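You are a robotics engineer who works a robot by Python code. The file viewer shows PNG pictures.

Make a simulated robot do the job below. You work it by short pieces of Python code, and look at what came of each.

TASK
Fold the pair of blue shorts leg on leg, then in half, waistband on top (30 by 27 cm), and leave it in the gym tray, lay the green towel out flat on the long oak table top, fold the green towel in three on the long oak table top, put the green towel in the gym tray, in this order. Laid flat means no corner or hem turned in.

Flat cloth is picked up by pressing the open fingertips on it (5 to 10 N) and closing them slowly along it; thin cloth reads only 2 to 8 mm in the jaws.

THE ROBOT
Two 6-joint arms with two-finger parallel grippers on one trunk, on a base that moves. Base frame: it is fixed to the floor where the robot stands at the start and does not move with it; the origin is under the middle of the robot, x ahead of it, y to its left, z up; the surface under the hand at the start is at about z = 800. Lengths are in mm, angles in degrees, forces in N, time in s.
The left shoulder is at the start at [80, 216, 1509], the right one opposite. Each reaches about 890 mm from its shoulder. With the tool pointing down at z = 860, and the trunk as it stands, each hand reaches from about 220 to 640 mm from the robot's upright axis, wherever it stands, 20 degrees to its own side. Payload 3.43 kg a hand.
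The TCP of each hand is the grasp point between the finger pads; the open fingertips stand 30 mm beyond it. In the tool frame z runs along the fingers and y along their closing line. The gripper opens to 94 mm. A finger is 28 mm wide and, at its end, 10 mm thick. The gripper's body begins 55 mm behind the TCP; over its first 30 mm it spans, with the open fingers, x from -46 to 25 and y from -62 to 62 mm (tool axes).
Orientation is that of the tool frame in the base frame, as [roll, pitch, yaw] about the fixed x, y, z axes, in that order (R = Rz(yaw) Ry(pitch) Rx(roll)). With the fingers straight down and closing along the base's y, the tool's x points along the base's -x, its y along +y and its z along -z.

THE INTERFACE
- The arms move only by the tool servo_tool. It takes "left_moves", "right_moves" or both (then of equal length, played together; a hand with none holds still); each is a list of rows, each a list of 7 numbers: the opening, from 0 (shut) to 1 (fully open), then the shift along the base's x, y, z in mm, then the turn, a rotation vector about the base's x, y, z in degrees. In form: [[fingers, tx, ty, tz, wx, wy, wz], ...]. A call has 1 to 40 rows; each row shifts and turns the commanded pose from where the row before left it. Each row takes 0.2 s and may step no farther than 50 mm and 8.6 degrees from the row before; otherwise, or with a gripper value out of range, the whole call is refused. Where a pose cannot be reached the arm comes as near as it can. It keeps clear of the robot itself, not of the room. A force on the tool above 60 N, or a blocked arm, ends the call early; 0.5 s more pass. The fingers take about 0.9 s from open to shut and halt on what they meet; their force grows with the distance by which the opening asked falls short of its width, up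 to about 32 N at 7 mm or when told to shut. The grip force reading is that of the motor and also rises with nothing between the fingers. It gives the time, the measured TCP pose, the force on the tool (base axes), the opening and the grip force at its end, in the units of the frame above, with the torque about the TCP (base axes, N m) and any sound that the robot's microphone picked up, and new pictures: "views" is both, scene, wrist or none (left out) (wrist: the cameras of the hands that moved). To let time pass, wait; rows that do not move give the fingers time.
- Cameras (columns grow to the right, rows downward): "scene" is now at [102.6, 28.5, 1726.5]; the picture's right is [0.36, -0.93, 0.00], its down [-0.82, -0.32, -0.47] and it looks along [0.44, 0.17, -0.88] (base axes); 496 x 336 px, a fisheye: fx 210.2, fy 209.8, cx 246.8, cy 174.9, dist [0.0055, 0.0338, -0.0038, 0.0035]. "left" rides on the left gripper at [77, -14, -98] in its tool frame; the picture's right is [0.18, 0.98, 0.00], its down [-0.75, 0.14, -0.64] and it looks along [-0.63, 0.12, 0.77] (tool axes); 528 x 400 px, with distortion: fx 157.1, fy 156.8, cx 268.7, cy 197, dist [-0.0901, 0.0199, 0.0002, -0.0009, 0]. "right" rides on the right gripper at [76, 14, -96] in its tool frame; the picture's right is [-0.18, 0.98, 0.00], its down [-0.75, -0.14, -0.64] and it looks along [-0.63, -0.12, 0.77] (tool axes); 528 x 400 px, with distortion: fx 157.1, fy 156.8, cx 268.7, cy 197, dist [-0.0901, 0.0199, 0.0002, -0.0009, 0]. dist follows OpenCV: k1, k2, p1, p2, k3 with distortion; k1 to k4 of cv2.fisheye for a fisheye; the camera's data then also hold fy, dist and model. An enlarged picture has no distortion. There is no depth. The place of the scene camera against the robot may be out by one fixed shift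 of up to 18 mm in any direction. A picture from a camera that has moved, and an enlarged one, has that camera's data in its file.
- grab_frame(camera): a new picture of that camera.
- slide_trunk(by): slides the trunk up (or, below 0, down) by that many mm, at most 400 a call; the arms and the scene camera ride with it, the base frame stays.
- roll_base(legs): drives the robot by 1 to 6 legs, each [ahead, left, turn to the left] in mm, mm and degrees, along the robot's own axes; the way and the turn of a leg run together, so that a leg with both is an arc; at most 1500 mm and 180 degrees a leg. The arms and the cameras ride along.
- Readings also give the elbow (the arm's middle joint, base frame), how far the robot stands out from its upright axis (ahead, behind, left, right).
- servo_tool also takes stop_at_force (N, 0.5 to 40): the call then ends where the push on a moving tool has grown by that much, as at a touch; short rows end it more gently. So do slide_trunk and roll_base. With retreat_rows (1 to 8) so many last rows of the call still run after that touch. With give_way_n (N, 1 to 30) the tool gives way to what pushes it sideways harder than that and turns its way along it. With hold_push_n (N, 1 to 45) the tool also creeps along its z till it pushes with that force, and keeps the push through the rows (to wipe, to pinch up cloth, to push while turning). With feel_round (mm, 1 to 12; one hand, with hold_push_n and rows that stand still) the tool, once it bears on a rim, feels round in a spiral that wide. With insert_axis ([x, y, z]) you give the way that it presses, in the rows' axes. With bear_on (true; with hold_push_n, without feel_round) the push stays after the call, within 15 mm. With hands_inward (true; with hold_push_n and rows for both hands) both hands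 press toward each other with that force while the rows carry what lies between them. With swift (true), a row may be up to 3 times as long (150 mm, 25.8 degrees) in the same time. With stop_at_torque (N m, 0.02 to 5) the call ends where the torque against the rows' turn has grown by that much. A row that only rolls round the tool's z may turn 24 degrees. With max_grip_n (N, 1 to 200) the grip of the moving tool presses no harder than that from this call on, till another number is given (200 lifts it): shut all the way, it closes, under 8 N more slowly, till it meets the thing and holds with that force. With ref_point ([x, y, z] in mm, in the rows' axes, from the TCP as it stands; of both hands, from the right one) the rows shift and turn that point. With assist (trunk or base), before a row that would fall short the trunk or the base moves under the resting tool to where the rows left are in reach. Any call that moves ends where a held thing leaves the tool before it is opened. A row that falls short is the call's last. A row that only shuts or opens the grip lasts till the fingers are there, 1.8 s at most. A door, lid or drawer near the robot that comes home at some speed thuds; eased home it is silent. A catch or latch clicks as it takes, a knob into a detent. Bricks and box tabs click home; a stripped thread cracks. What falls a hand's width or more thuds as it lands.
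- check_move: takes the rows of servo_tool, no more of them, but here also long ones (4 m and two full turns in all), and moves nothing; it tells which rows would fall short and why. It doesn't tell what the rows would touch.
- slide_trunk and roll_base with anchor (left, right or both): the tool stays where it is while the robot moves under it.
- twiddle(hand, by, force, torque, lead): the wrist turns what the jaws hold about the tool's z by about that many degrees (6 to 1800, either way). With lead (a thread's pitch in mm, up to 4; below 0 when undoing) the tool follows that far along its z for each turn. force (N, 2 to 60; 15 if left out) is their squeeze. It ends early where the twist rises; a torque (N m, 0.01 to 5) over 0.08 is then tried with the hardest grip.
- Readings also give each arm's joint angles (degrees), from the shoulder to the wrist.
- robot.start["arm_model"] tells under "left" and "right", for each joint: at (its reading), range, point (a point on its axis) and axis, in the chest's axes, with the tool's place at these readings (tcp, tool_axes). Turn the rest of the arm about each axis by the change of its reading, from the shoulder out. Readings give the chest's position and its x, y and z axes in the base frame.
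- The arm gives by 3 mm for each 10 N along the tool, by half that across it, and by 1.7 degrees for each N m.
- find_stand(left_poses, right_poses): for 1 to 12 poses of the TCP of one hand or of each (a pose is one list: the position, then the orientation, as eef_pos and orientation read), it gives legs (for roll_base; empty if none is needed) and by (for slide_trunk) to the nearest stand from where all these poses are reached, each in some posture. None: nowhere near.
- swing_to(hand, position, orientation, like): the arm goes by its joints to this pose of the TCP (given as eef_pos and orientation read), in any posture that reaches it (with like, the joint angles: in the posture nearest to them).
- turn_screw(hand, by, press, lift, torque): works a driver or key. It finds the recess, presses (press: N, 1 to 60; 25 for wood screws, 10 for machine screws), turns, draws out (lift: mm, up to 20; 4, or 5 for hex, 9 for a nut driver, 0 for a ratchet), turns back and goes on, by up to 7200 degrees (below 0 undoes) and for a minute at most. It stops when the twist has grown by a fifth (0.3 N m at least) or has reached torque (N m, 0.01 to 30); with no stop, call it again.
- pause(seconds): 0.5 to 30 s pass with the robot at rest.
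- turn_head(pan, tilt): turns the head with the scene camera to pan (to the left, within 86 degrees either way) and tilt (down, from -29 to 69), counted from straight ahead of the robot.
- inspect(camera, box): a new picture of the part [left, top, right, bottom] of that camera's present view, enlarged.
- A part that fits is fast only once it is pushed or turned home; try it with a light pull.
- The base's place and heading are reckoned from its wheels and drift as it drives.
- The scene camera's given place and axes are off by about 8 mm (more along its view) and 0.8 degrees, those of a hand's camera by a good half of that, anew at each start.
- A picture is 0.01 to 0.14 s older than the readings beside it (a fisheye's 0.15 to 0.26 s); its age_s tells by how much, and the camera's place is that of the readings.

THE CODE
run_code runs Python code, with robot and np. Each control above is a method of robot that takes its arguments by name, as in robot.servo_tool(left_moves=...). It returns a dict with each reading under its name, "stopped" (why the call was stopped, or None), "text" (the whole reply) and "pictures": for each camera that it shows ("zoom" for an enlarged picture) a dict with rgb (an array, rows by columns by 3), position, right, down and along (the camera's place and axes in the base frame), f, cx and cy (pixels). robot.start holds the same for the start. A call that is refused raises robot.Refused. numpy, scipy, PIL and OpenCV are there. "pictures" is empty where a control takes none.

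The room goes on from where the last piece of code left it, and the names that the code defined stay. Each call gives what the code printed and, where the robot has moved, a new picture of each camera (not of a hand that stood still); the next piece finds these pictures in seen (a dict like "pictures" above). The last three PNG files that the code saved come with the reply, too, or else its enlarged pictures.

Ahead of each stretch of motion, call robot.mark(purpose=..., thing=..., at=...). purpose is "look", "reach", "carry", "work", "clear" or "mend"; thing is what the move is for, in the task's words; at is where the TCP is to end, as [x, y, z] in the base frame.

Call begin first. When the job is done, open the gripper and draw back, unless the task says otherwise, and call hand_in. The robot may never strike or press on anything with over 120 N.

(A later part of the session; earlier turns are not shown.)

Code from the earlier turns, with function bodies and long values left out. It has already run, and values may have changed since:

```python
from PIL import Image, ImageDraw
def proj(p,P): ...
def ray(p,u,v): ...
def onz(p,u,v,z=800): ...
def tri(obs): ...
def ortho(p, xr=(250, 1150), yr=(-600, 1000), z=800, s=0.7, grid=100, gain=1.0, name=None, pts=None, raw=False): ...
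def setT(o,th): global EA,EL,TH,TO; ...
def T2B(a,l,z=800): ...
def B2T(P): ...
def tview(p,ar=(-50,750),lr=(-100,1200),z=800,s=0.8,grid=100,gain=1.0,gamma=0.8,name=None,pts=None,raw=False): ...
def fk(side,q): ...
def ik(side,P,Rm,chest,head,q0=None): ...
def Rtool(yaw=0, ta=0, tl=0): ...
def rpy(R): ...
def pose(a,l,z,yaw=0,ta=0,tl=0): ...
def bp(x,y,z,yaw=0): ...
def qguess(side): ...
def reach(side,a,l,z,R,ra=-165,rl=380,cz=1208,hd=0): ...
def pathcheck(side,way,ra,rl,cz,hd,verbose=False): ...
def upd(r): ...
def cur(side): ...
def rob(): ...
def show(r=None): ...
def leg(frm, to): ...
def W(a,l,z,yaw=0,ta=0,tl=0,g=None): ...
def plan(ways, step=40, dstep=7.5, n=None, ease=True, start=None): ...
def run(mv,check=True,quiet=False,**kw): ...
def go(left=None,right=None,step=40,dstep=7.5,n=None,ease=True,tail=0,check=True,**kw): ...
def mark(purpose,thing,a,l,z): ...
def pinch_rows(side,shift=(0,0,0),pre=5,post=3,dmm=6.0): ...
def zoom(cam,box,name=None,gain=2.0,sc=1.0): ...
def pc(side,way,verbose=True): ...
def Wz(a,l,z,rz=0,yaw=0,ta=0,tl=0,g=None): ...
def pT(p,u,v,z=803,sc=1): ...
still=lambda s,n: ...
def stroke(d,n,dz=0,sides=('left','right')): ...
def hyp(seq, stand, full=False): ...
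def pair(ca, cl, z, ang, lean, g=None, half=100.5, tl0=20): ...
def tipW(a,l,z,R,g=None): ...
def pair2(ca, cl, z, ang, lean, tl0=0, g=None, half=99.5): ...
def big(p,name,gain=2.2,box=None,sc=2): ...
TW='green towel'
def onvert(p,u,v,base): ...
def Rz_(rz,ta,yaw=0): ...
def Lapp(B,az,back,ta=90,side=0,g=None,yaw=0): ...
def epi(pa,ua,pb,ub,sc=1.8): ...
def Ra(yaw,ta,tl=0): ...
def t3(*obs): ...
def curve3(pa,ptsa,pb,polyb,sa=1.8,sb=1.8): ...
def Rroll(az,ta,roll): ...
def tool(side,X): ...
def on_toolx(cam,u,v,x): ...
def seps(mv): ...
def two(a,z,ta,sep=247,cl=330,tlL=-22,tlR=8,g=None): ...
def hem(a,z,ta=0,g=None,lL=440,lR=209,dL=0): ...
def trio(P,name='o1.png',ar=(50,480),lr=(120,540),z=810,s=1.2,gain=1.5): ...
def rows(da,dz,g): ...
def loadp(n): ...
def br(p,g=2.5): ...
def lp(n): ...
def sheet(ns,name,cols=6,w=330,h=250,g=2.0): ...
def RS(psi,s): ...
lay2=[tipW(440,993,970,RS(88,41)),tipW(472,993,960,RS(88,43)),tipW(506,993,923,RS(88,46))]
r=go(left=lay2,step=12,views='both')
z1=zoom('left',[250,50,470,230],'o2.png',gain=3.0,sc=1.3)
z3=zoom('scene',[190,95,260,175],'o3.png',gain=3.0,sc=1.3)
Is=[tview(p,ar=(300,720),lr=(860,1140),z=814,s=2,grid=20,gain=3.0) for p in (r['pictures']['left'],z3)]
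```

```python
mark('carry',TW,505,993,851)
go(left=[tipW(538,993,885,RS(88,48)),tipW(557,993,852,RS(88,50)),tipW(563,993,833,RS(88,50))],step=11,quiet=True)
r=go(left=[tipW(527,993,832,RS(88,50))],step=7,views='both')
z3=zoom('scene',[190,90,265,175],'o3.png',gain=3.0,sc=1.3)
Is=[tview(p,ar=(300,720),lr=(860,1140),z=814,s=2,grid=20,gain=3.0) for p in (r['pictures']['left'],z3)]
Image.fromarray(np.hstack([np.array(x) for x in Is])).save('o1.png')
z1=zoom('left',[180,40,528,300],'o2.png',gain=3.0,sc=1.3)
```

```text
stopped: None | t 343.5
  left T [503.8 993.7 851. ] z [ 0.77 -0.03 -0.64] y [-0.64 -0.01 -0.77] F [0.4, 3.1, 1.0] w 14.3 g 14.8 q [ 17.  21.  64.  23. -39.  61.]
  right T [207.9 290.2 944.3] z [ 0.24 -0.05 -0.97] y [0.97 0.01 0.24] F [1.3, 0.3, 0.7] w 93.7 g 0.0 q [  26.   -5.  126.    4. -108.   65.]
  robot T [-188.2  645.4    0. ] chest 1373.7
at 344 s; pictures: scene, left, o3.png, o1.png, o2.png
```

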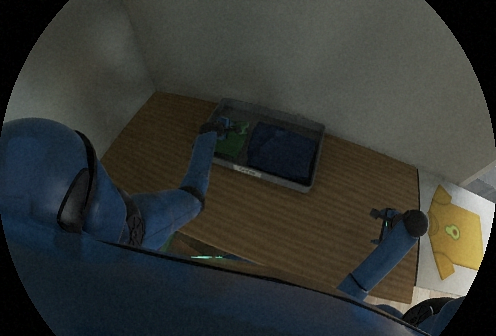

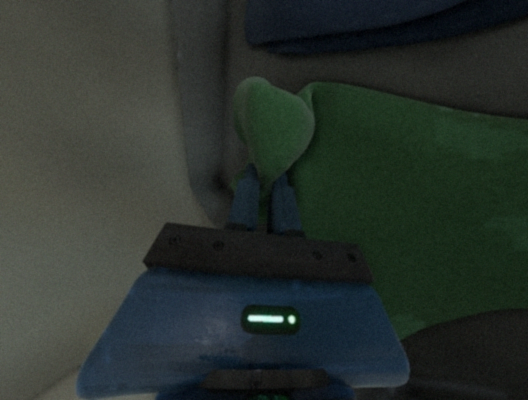

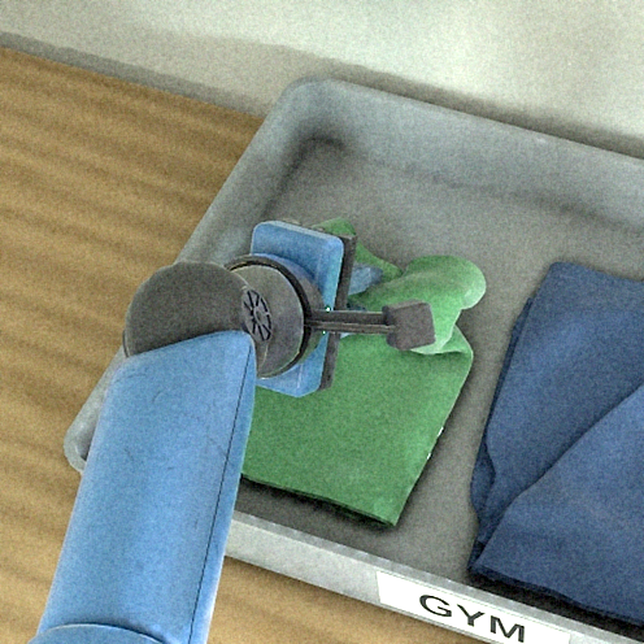

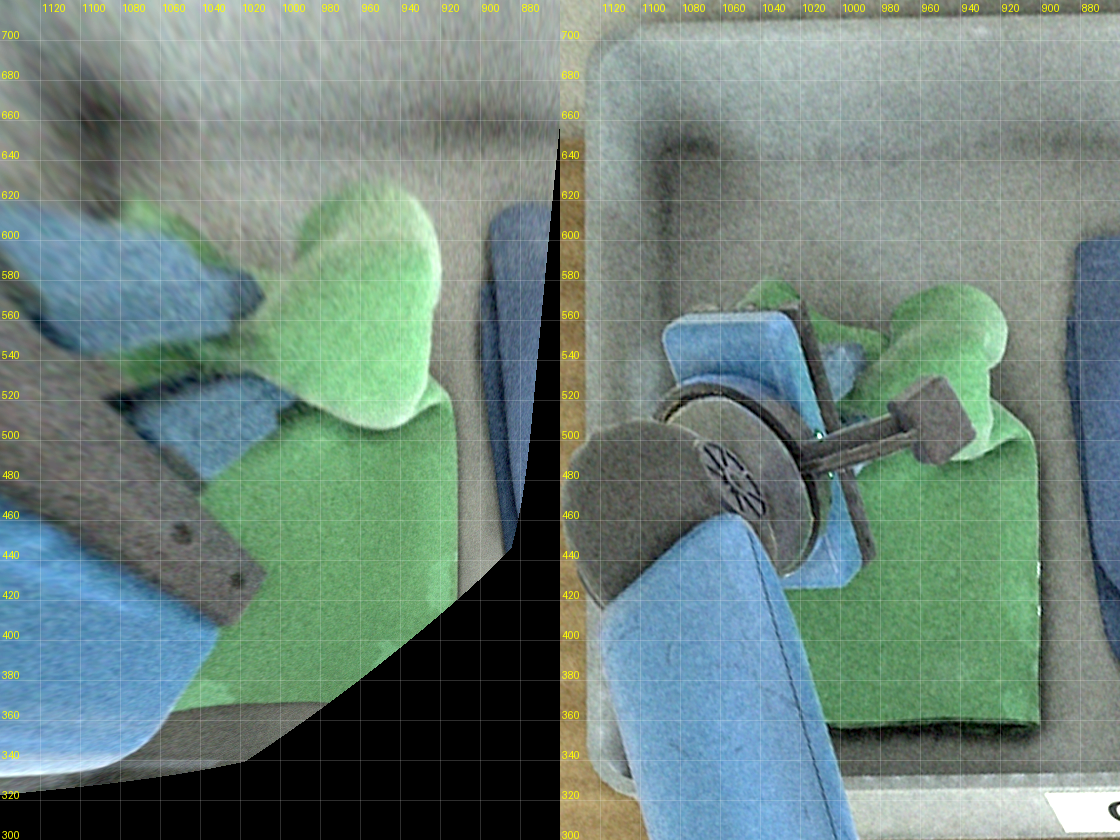

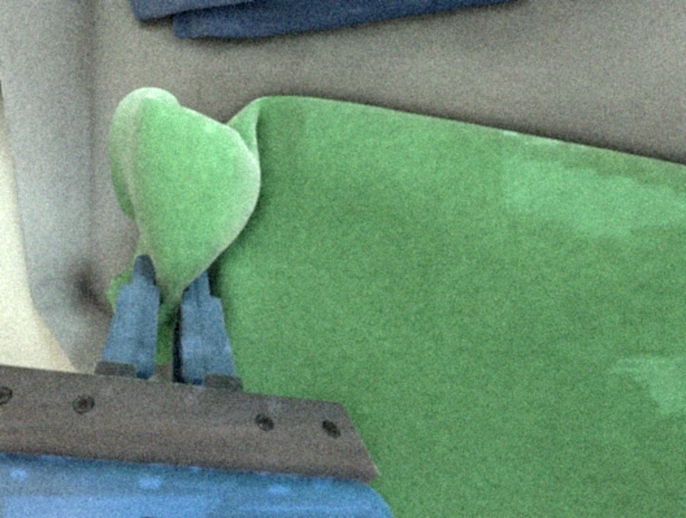

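```python
mark('clear',TW,580,993,915)
rw=[rows(0,1,0.3),rows(4,6,0.48),rows(6,7,0.48),rows(5,1,0.48),rows(8,0,0.48),rows(9,0,0.48),rows(9,0,0.48),rows(9,0,0.48),rows(9,0,0.48),rows(9,0,0.48),rows(9,0,0.48),rows(7,2,0.48),rows(3,9,0.48),rows(-2,18,0.48),rows(-10,20,0.48),rows(-10,10,0.48)]
r=run(dict(left_moves=rw),views='both')
z3=zoom('scene',[190,90,265,175],'o3.png',gain=3.0,sc=1.3)
Is=[tview(p,ar=(300,720),lr=(860,1140),z=814,s=2,grid=20,gain=3.0) for p in (r['pictures']['left'],z3)]
Image.fromarray(np.hstack([np.array(x) for x in Is])).save('o1.png')
z1=zoom('left',[180,40,528,300],'o2.png',gain=3.0,sc=1.3)
```

```text
stopped: None | t 347.2
  left T [568.1 993.3 925.7] z [ 0.76 -0.02 -0.64] y [-0.64 -0.01 -0.76] F [1.4, 1.0, 0.1] w 45.1 g 0.1 q [ 15.  31.  61.  18. -45.  68.]
  right T [207.6 290.2 944.5] z [ 0.24 -0.05 -0.97] y [0.97 0.01 0.24] F [1.2, 0.2, 0.5] w 93.7 g 0.1 q [  26.   -5.  126.    4. -108.   65.]
  robot T [-188.2  645.4    0. ] chest 1373.7
at 347 s; pictures: scene, left, o3.png, o1.png, o2.png
```

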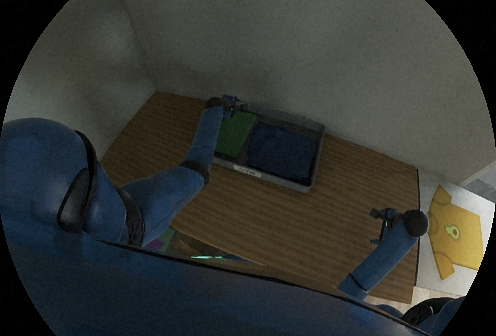

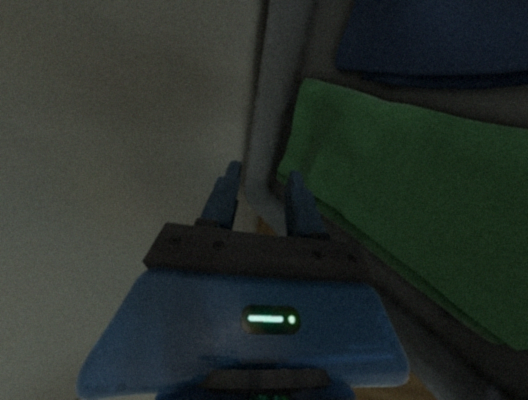

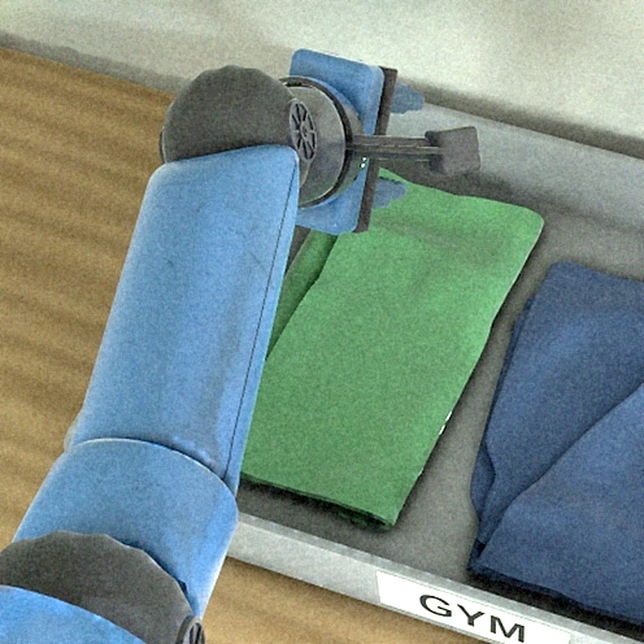

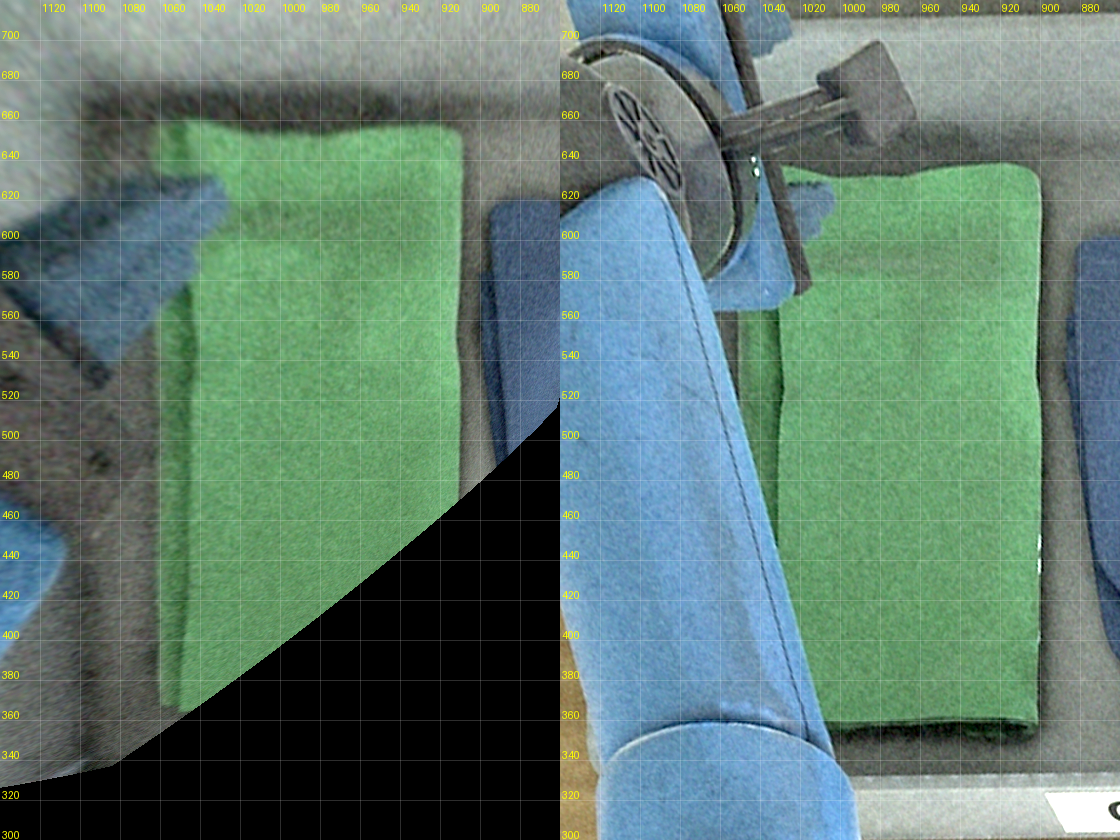

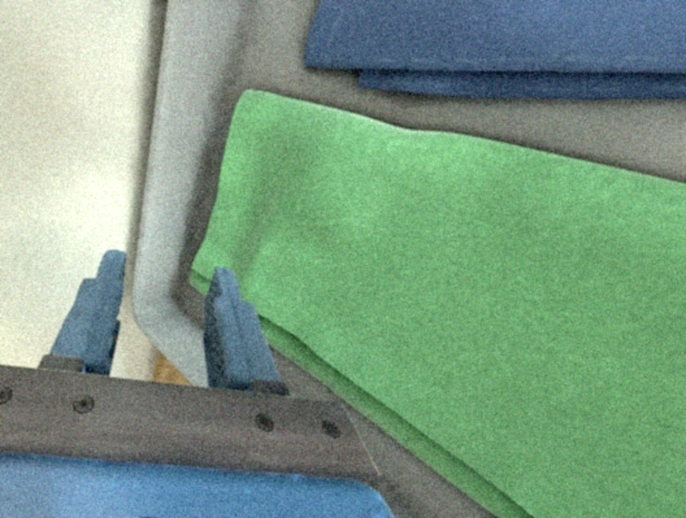

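```python
mark('clear',TW,230,1060,1020)
r=go(left=[tipW(480,1005,960,RS(88,45),0.8),tipW(250,1060,1000,RS(92,38),1.0)],step=32,views='both')
z3=zoom('scene',[185,85,335,200],'o3.png',gain=2.8,sc=1.8)
z1=zoom('left',[150,20,400,210],'o2.png',gain=3.0,sc=1.6)
Is=[tview(p,ar=(290,720),lr=(530,1140),z=818,s=1.5,grid=50,gain=2.8) for p in (z3,)]
Is[0].save('o1.png')
```

```text
stopped: None | t 350.3
  left T [ 232.2 1059.7 1022.9] z [ 0.62  0.02 -0.78] y [-0.78 -0.07 -0.62] F [0.8, 1.7, 0.7] w 93.9 g 0.0 q [ 42.  -3. 132.  24. -98.  62.]
  right T [207.7 290.2 944.4] z [ 0.24 -0.05 -0.97] y [0.97 0.01 0.24] F [0.9, 0.2, 0.8] w 93.7 g 0.1 q [  26.   -5.  126.    4. -108.   65.]
  robot T [-188.2  645.4    0. ] chest 1373.7
at 350 s; pictures: scene, left, o3.png, o2.png, o1.png
```

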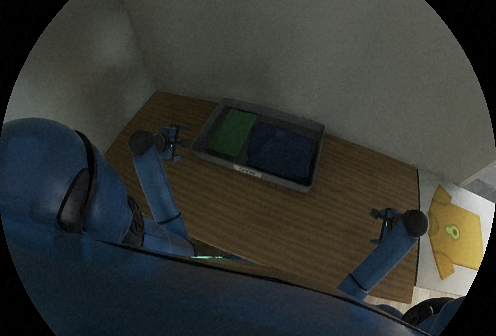

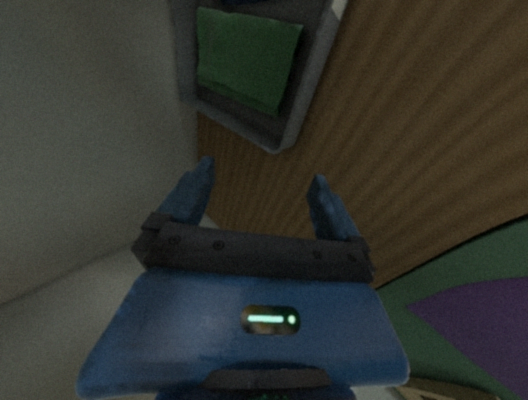

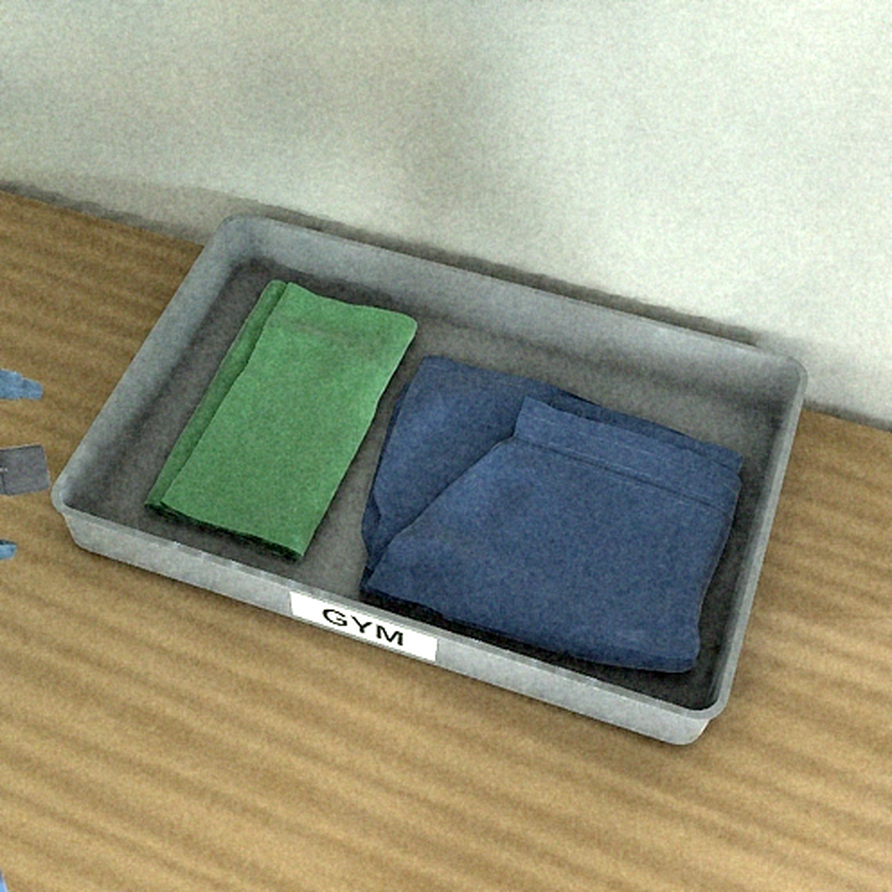

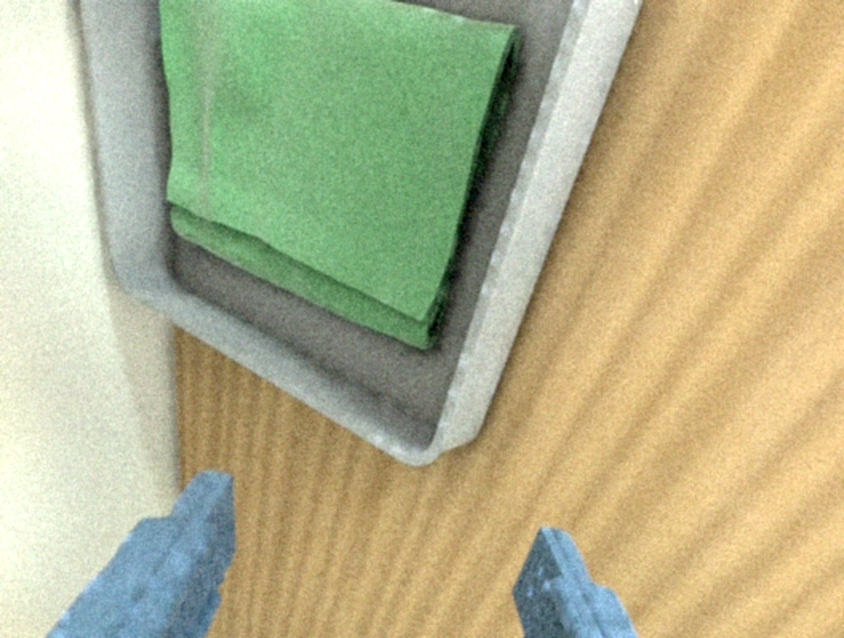

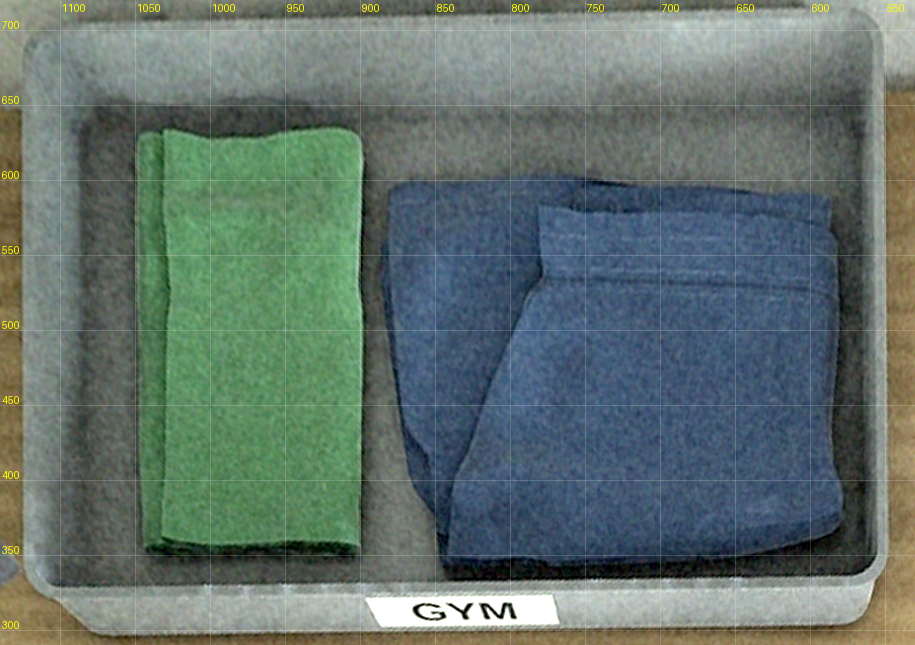

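```python
za=zoom('scene',[220,100,262,135],'o1.png',gain=3.0,sc=1.7)
zb=zoom('left',[185,0,315,120],'o2.png',gain=3.4,sc=1.7)
zc=zoom('left',[188,0,250,95],'o3.png',gain=3.4,sc=1.7)
```

```text
at 350 s; pictures: o1.png, o2.png, o3.png
```

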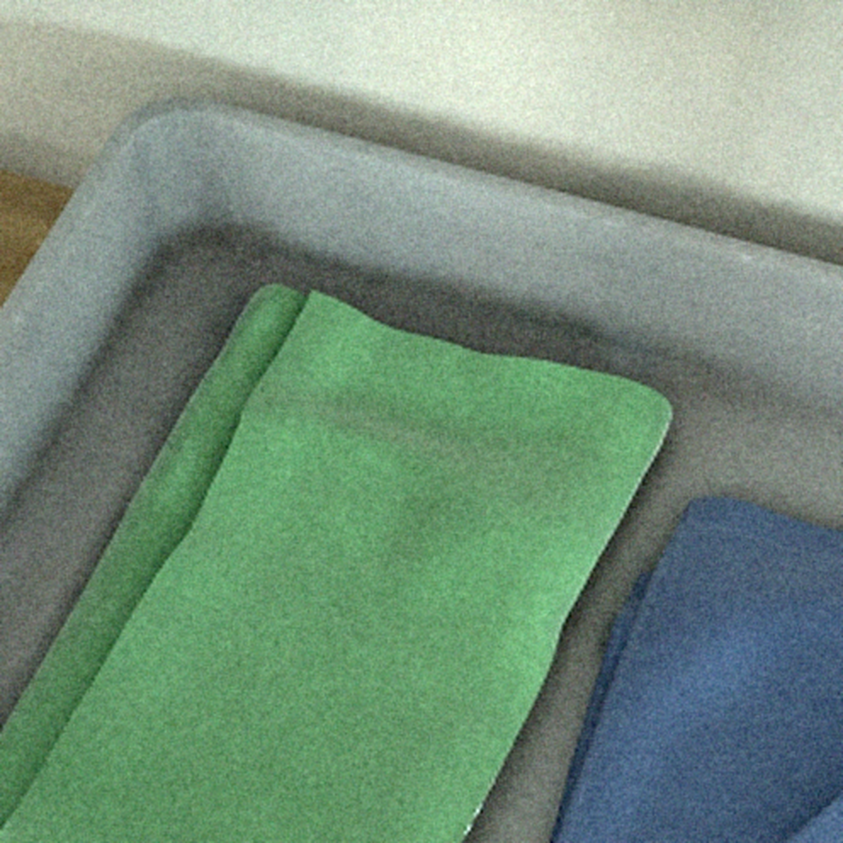

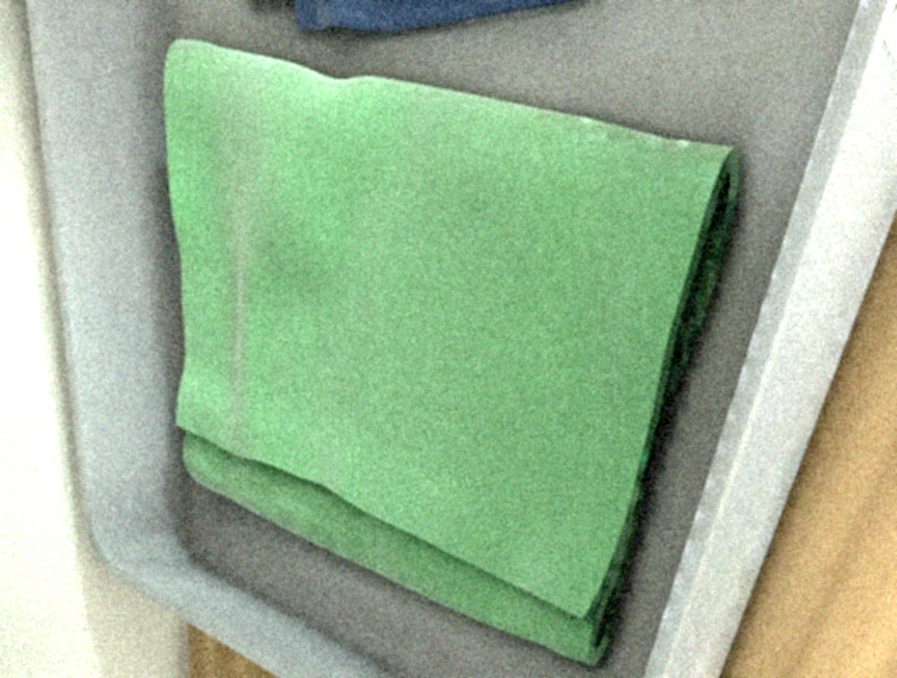

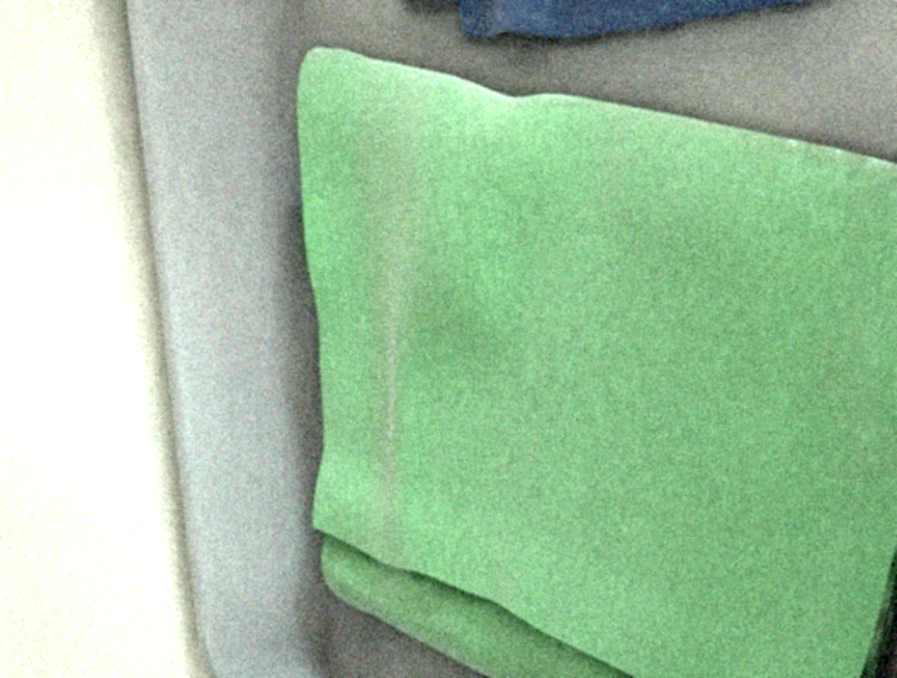

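Request:
hand_in()

```text
Handed in.
```

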